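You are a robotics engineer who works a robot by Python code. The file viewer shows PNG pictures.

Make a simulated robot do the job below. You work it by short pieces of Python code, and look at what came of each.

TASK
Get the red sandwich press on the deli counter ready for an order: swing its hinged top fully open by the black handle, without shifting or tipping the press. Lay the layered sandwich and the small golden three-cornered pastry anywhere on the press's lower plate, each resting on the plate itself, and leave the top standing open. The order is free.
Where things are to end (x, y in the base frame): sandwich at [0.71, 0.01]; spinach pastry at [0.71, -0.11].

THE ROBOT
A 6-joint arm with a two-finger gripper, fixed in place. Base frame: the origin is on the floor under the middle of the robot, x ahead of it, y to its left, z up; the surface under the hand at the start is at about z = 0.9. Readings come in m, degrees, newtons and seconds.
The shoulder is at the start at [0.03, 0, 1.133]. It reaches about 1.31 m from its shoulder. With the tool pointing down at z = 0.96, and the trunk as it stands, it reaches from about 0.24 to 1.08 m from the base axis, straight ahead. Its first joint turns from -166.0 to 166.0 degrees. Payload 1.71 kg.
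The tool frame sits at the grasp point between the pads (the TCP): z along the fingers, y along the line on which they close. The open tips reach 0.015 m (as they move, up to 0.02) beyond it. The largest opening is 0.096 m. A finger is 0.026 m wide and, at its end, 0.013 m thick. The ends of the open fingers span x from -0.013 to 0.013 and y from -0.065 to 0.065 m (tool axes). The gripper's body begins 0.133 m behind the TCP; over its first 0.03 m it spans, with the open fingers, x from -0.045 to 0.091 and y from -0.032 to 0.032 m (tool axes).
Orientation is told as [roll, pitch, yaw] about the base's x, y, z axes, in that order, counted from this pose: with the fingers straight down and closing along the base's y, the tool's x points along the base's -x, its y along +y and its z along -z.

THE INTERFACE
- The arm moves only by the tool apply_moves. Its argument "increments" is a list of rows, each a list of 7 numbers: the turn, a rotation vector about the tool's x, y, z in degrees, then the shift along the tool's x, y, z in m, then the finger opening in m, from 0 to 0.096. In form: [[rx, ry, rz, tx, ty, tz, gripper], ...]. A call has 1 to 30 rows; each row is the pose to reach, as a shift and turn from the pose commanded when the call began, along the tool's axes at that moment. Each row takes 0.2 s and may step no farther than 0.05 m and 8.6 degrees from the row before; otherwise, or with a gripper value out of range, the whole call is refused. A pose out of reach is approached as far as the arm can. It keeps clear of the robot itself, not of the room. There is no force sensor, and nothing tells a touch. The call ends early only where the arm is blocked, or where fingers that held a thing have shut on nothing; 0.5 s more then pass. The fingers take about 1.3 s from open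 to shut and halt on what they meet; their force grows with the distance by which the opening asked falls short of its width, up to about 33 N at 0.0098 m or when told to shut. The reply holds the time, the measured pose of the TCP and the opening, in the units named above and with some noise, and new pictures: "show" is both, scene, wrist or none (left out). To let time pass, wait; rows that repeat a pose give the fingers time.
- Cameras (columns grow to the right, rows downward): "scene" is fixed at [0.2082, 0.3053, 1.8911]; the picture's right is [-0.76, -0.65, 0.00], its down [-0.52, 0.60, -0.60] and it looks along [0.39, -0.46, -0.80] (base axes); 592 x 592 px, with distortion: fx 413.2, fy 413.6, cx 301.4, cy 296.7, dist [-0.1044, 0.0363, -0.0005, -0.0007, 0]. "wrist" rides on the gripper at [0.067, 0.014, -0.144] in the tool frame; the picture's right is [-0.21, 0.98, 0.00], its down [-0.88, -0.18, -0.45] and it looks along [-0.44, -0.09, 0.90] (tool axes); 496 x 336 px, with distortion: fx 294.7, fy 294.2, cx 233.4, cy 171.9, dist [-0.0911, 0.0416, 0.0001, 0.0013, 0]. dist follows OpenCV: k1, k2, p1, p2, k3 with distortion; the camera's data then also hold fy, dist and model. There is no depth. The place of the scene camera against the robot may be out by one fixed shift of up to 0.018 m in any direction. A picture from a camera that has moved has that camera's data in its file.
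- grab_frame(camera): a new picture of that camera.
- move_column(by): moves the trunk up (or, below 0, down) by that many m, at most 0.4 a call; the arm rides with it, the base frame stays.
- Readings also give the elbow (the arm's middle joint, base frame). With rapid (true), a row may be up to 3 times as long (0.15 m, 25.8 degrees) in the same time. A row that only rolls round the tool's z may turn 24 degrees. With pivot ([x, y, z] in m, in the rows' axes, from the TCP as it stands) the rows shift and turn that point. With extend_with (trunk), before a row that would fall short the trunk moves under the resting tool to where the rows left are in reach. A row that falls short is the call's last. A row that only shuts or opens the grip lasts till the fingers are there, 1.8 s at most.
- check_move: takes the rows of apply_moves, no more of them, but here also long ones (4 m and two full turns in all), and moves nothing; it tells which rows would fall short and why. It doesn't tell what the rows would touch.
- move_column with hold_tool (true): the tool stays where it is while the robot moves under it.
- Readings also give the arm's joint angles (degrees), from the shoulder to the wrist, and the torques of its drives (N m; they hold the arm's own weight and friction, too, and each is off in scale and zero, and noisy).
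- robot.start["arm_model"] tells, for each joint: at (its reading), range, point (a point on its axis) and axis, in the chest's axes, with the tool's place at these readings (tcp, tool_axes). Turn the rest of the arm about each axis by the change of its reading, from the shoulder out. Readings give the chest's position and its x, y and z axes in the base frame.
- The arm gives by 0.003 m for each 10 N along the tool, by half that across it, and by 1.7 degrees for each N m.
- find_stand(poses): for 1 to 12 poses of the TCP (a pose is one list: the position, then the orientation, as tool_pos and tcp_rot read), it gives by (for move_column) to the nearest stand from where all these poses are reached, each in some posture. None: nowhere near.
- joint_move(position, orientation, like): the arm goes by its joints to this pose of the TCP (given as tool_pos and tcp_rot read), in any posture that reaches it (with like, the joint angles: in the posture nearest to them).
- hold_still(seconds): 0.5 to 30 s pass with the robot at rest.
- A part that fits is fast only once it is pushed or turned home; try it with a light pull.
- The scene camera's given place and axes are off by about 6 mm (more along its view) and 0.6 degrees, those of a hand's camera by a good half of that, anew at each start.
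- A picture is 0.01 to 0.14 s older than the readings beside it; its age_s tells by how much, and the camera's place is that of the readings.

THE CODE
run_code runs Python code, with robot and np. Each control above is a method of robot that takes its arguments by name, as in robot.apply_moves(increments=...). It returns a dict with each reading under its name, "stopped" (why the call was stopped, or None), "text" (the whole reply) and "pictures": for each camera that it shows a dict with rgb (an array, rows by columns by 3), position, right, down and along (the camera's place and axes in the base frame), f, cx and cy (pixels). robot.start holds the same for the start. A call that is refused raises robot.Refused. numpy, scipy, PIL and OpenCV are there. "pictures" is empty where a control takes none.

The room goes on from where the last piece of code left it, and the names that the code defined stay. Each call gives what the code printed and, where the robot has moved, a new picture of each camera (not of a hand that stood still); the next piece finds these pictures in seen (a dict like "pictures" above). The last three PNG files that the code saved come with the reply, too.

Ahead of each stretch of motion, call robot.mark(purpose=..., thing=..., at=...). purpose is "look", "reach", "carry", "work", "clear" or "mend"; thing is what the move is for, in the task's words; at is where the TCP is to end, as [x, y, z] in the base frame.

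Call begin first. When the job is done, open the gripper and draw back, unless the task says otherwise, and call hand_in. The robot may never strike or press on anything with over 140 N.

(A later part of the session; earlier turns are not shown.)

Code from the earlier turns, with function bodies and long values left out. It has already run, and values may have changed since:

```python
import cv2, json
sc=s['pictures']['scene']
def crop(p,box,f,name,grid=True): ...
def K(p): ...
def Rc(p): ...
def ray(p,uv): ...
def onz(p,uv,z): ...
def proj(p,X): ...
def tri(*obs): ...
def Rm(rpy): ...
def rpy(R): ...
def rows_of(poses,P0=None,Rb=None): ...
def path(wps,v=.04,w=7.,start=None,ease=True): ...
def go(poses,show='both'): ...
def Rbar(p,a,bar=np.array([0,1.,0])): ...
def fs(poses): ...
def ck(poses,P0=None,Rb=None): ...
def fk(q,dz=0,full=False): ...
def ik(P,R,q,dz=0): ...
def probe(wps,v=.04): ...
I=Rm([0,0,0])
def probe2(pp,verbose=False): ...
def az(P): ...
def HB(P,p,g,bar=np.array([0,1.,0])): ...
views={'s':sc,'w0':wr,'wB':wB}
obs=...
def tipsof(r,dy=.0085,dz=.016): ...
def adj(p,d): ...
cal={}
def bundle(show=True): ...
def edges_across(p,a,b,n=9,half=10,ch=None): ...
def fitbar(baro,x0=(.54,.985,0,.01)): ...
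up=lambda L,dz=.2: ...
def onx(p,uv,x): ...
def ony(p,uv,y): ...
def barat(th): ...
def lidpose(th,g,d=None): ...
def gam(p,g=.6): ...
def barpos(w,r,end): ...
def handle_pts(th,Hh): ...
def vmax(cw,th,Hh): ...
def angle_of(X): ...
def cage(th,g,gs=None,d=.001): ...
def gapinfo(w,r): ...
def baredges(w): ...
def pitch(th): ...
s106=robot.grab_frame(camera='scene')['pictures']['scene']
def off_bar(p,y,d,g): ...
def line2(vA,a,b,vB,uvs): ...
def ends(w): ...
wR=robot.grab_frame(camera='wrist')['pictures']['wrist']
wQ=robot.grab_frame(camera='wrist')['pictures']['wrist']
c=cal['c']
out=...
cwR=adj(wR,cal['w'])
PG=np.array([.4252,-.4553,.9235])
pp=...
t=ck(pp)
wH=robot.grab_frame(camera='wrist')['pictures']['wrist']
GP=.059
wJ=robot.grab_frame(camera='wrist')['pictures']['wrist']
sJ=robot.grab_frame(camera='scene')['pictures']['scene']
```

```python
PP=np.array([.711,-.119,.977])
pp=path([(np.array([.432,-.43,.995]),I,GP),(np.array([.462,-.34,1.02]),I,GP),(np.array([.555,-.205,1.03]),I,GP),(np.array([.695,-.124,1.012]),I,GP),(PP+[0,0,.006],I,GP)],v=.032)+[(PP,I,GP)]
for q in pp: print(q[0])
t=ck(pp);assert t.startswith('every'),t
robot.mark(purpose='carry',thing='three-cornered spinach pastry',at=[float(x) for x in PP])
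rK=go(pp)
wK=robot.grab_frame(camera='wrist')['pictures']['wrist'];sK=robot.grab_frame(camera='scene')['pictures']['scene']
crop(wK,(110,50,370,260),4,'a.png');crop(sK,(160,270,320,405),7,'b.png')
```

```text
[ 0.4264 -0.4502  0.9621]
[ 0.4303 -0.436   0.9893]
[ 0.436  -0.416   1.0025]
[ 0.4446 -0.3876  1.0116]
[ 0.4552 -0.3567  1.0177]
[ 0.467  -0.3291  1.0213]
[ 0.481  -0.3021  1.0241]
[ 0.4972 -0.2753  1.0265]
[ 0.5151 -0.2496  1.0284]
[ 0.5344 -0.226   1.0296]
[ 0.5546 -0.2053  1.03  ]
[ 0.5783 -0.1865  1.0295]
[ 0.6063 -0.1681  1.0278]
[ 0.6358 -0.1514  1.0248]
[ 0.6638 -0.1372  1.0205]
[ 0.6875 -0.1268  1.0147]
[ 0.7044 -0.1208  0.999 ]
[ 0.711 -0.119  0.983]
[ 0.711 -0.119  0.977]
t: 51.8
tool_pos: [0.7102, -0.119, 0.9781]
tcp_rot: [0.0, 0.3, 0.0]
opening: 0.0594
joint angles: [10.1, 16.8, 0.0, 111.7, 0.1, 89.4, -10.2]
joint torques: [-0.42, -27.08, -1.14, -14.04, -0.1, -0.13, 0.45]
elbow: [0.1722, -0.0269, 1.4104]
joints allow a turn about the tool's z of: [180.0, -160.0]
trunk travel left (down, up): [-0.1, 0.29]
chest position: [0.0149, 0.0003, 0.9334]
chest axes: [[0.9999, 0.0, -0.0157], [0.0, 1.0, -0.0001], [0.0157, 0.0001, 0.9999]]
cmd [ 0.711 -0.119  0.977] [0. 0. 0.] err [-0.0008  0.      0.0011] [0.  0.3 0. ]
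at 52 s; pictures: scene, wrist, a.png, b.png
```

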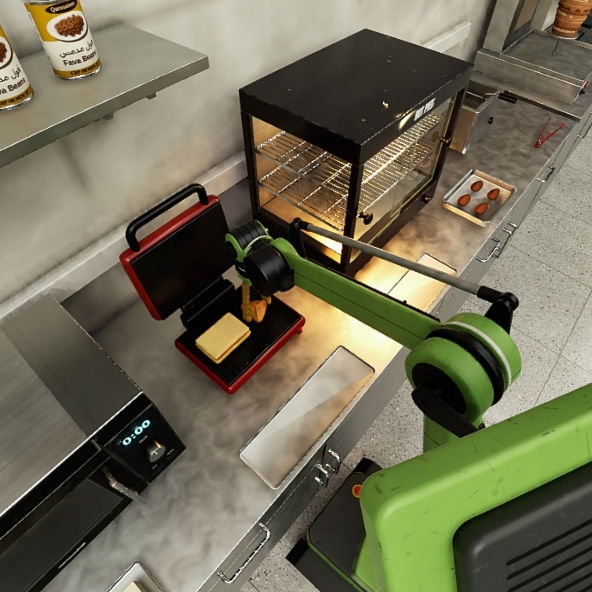

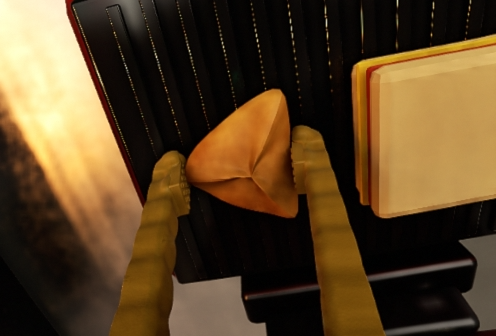

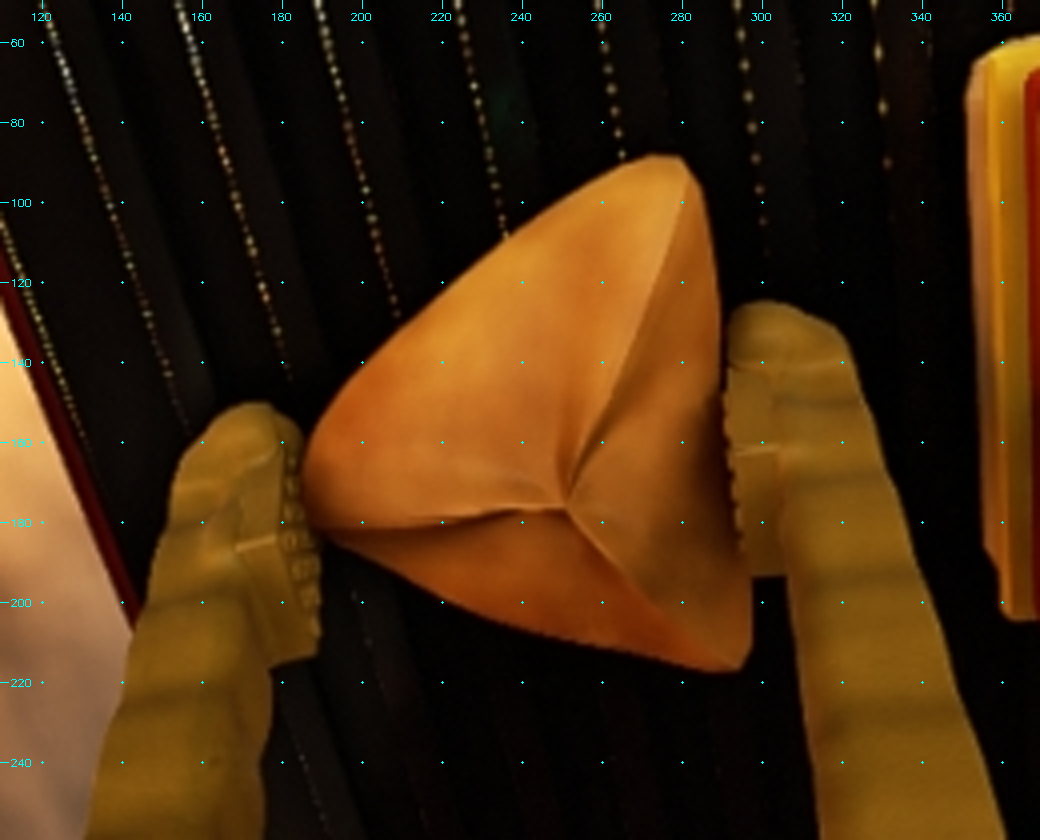

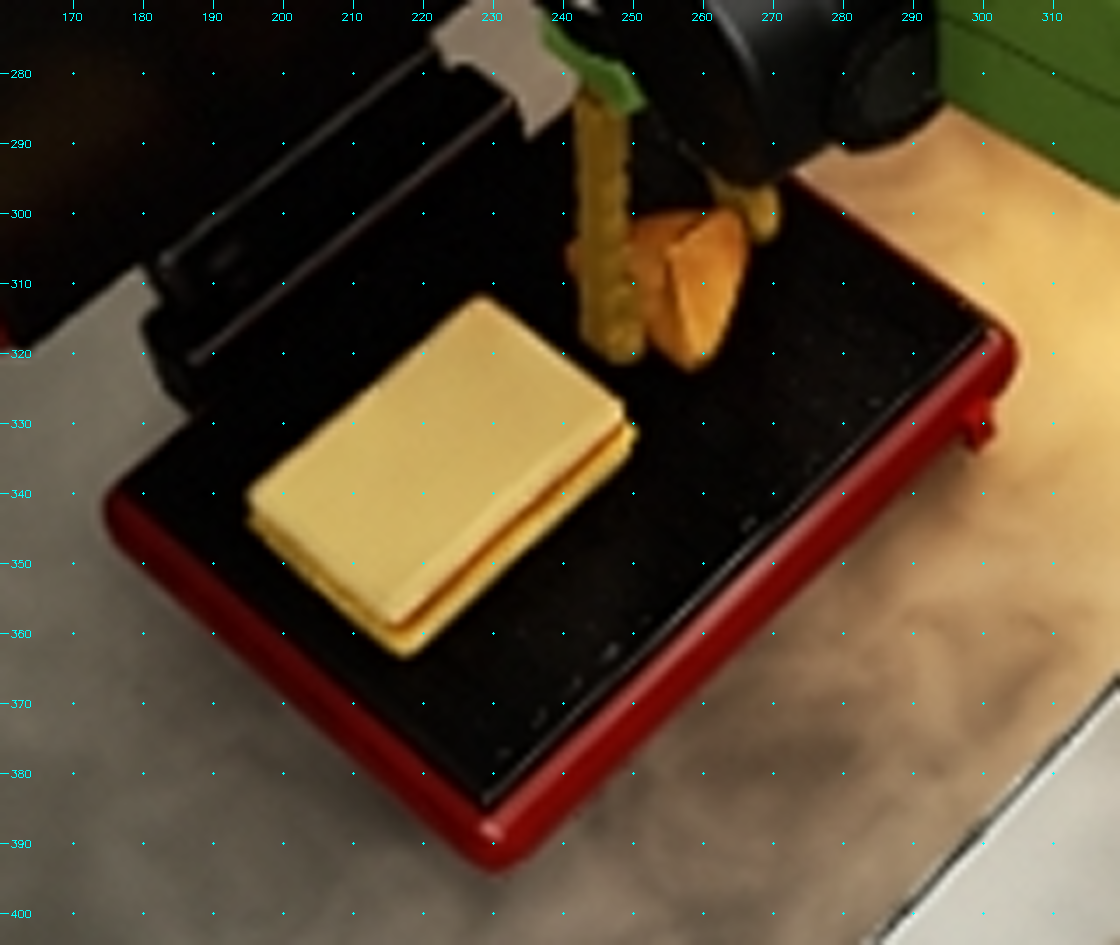

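```python
F=np.array([.61,-.13,1.15])
p1=[(PP,I,.082),(PP+[0,0,.008],I,.082),(PP+[0,0,.028],I,.082)]
pp=p1+path([(PP+[-.015,-.002,.085],I,.096),(F,I,.096)],start=p1[-1],v=.04)
t=ck(pp);assert t.startswith('every'),t
robot.mark(purpose='clear',thing='three-cornered spinach pastry',at=[float(x) for x in F])
rF=go(pp)
wF=robot.grab_frame(camera='wrist')['pictures']['wrist'];sF=robot.grab_frame(camera='scene')['pictures']['scene']
crop(wF,(0,0,496,336),3,'a.png');crop(sF,(105,170,335,405),5,'b.png')
def shift(a,b,box):
    x0,y0,x1,y1=box;f=lambda p:(p['rgb'][y0:y1,x0:x1,1]).astype(np.float32)
    M=np.eye(2,3,dtype=np.float32);cv2.findTransformECC(f(a),f(b),M,cv2.MOTION_TRANSLATION);return M[:,2]
print('base shift px',shift(sc,sF,(215,386,238,402)),'lid shift px since release',shift(s106,sF,(112,212,150,275)))
```

```text
t: 54.7
tool_pos: [0.6092, -0.1295, 1.1518]
tcp_rot: [-0.2, -0.1, 0.0]
opening: 0.0957
joint angles: [13.0, 1.3, 0.0, 92.4, 0.1, 89.0, -13.0]
joint torques: [-1.42, -19.22, -0.91, -15.76, -0.15, -0.03, 0.48]
elbow: [0.0417, -0.0011, 1.4322]
joints allow a turn about the tool's z of: [180.0, -160.0]
trunk travel left (down, up): [-0.1, 0.29]
chest position: [0.015, 0.0002, 0.9333]
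chest axes: [[0.9999, 0.0, -0.0158], [0.0, 1.0, 0.0], [0.0158, 0.0, 0.9999]]
cmd [ 0.61 -0.13  1.15] [0. 0. 0.] err [-0.0008  0.0005  0.0018] [-0.2    -0.1    -0.0002]
base shift px [-0.1467 -0.2473] lid shift px since release [-0.0725 -0.0304]
at 55 s; pictures: scene, wrist, a.png, b.png
```

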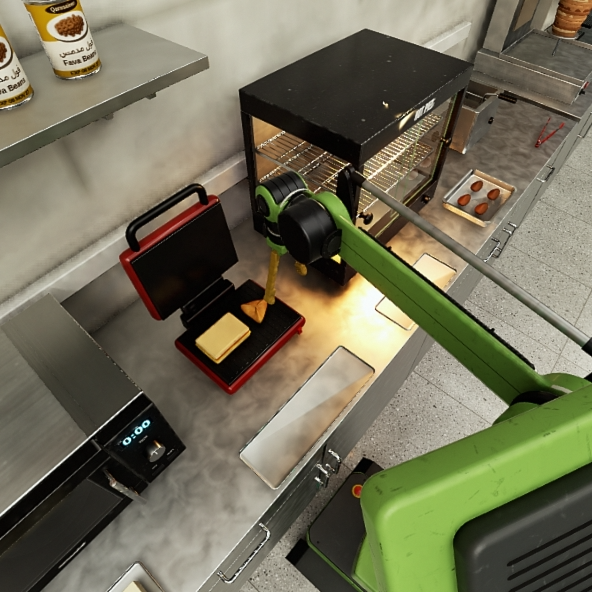

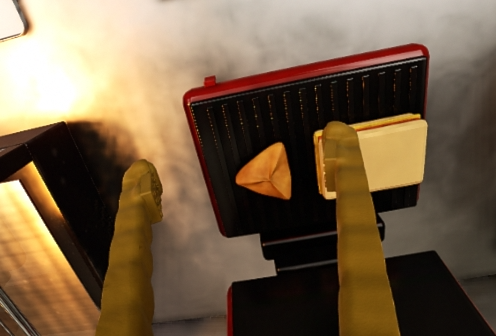

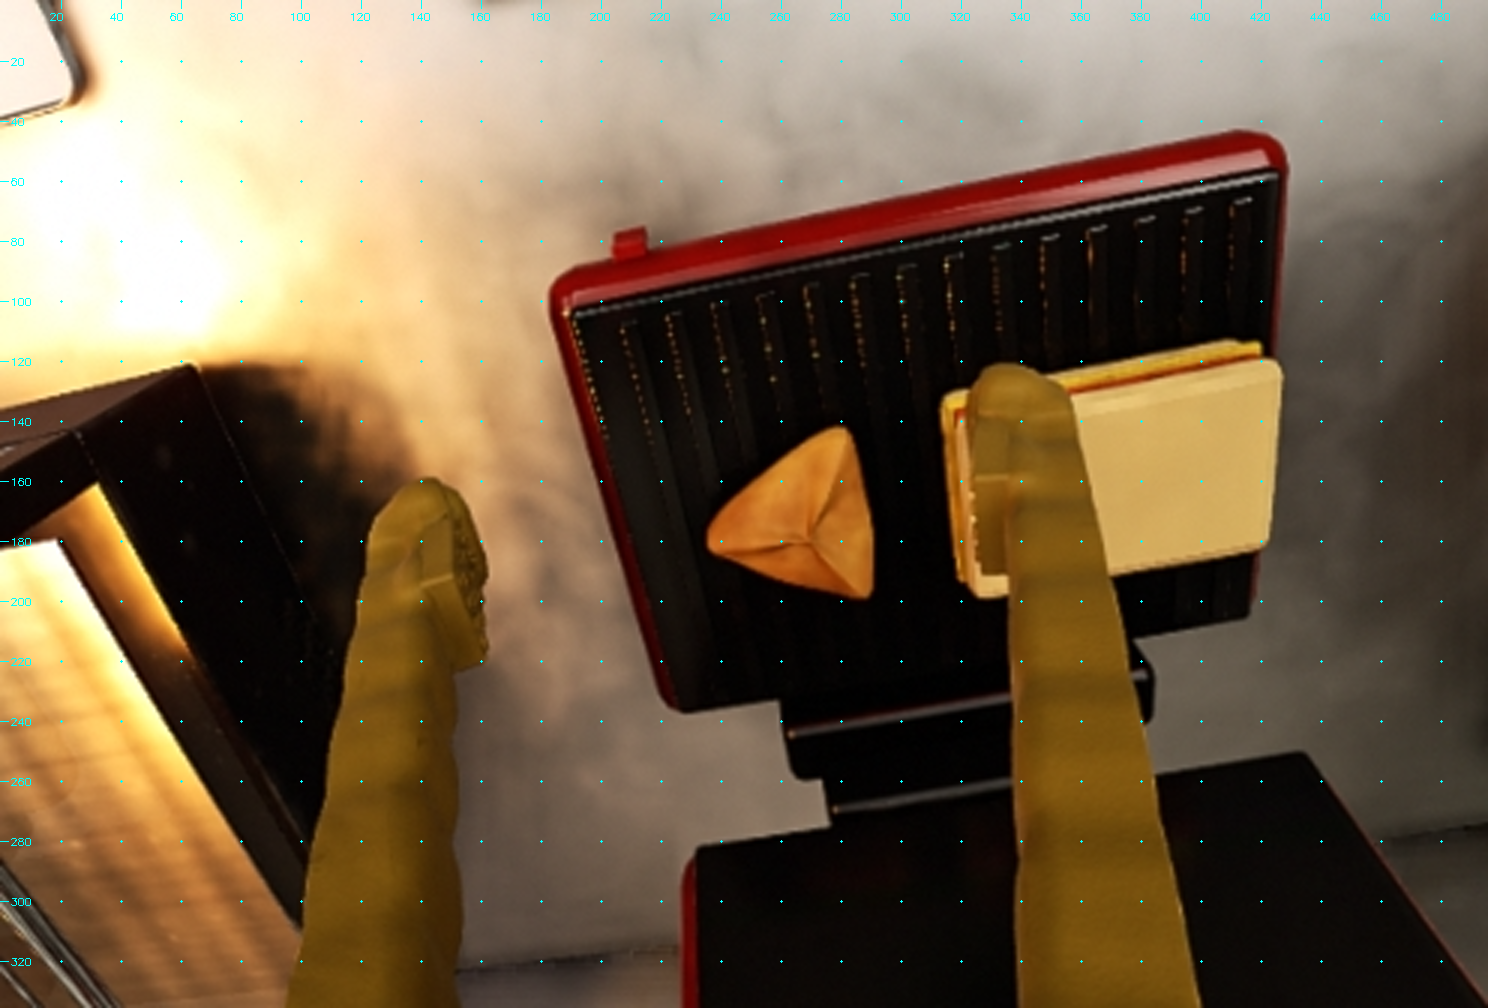

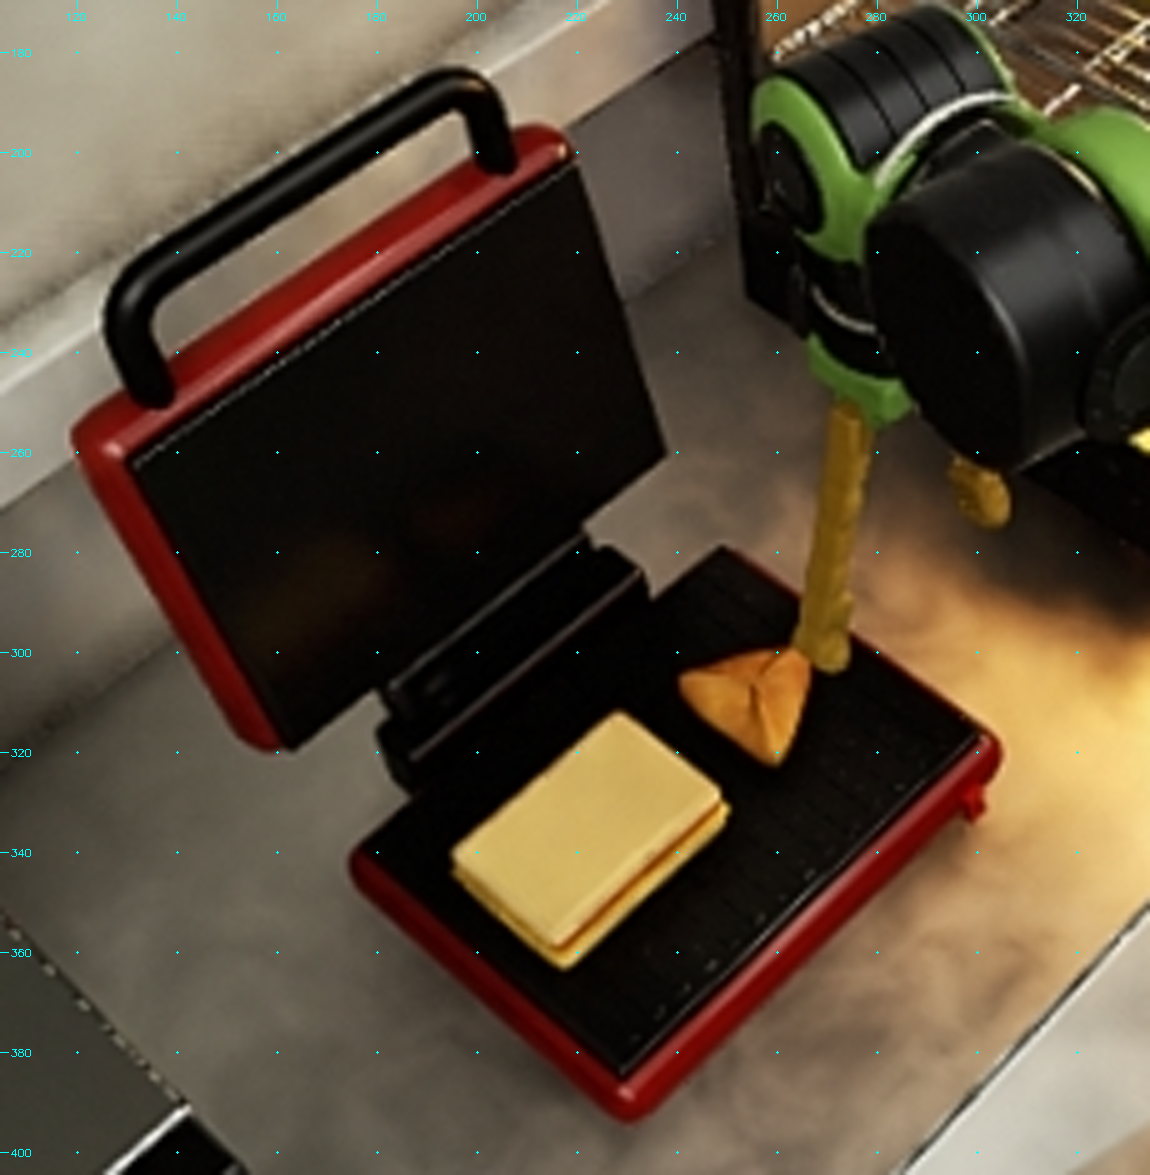

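```python
cF=adj(wF,cal['w'])
print('pastry apex',tri((c['s'],(255.4,306.8)),(cF,(269,180))))
print('sandwich',np.mean([onz(c['s'],uv,.99) for uv in [(228,311.7),(249,328),(216,358.5),(195,340.5)]],0))
a=ony(c['s'],(131,262.5),.085);b=ony(c['s'],(163,319.5),.085);print('lid',np.degrees(np.arctan2(a[2]-b[2],b[0]-a[0])))
```

```text
pastry apex (array([ 0.7069, -0.1092,  0.9856]), [0.0029, 0.0029])
sandwich [0.7047 0.0107 0.99  ]
lid 100.39538710640419
at 55 s; pictures: none, as the robot has not moved
```

Request:
hand_in()

```text
Handed in.
```

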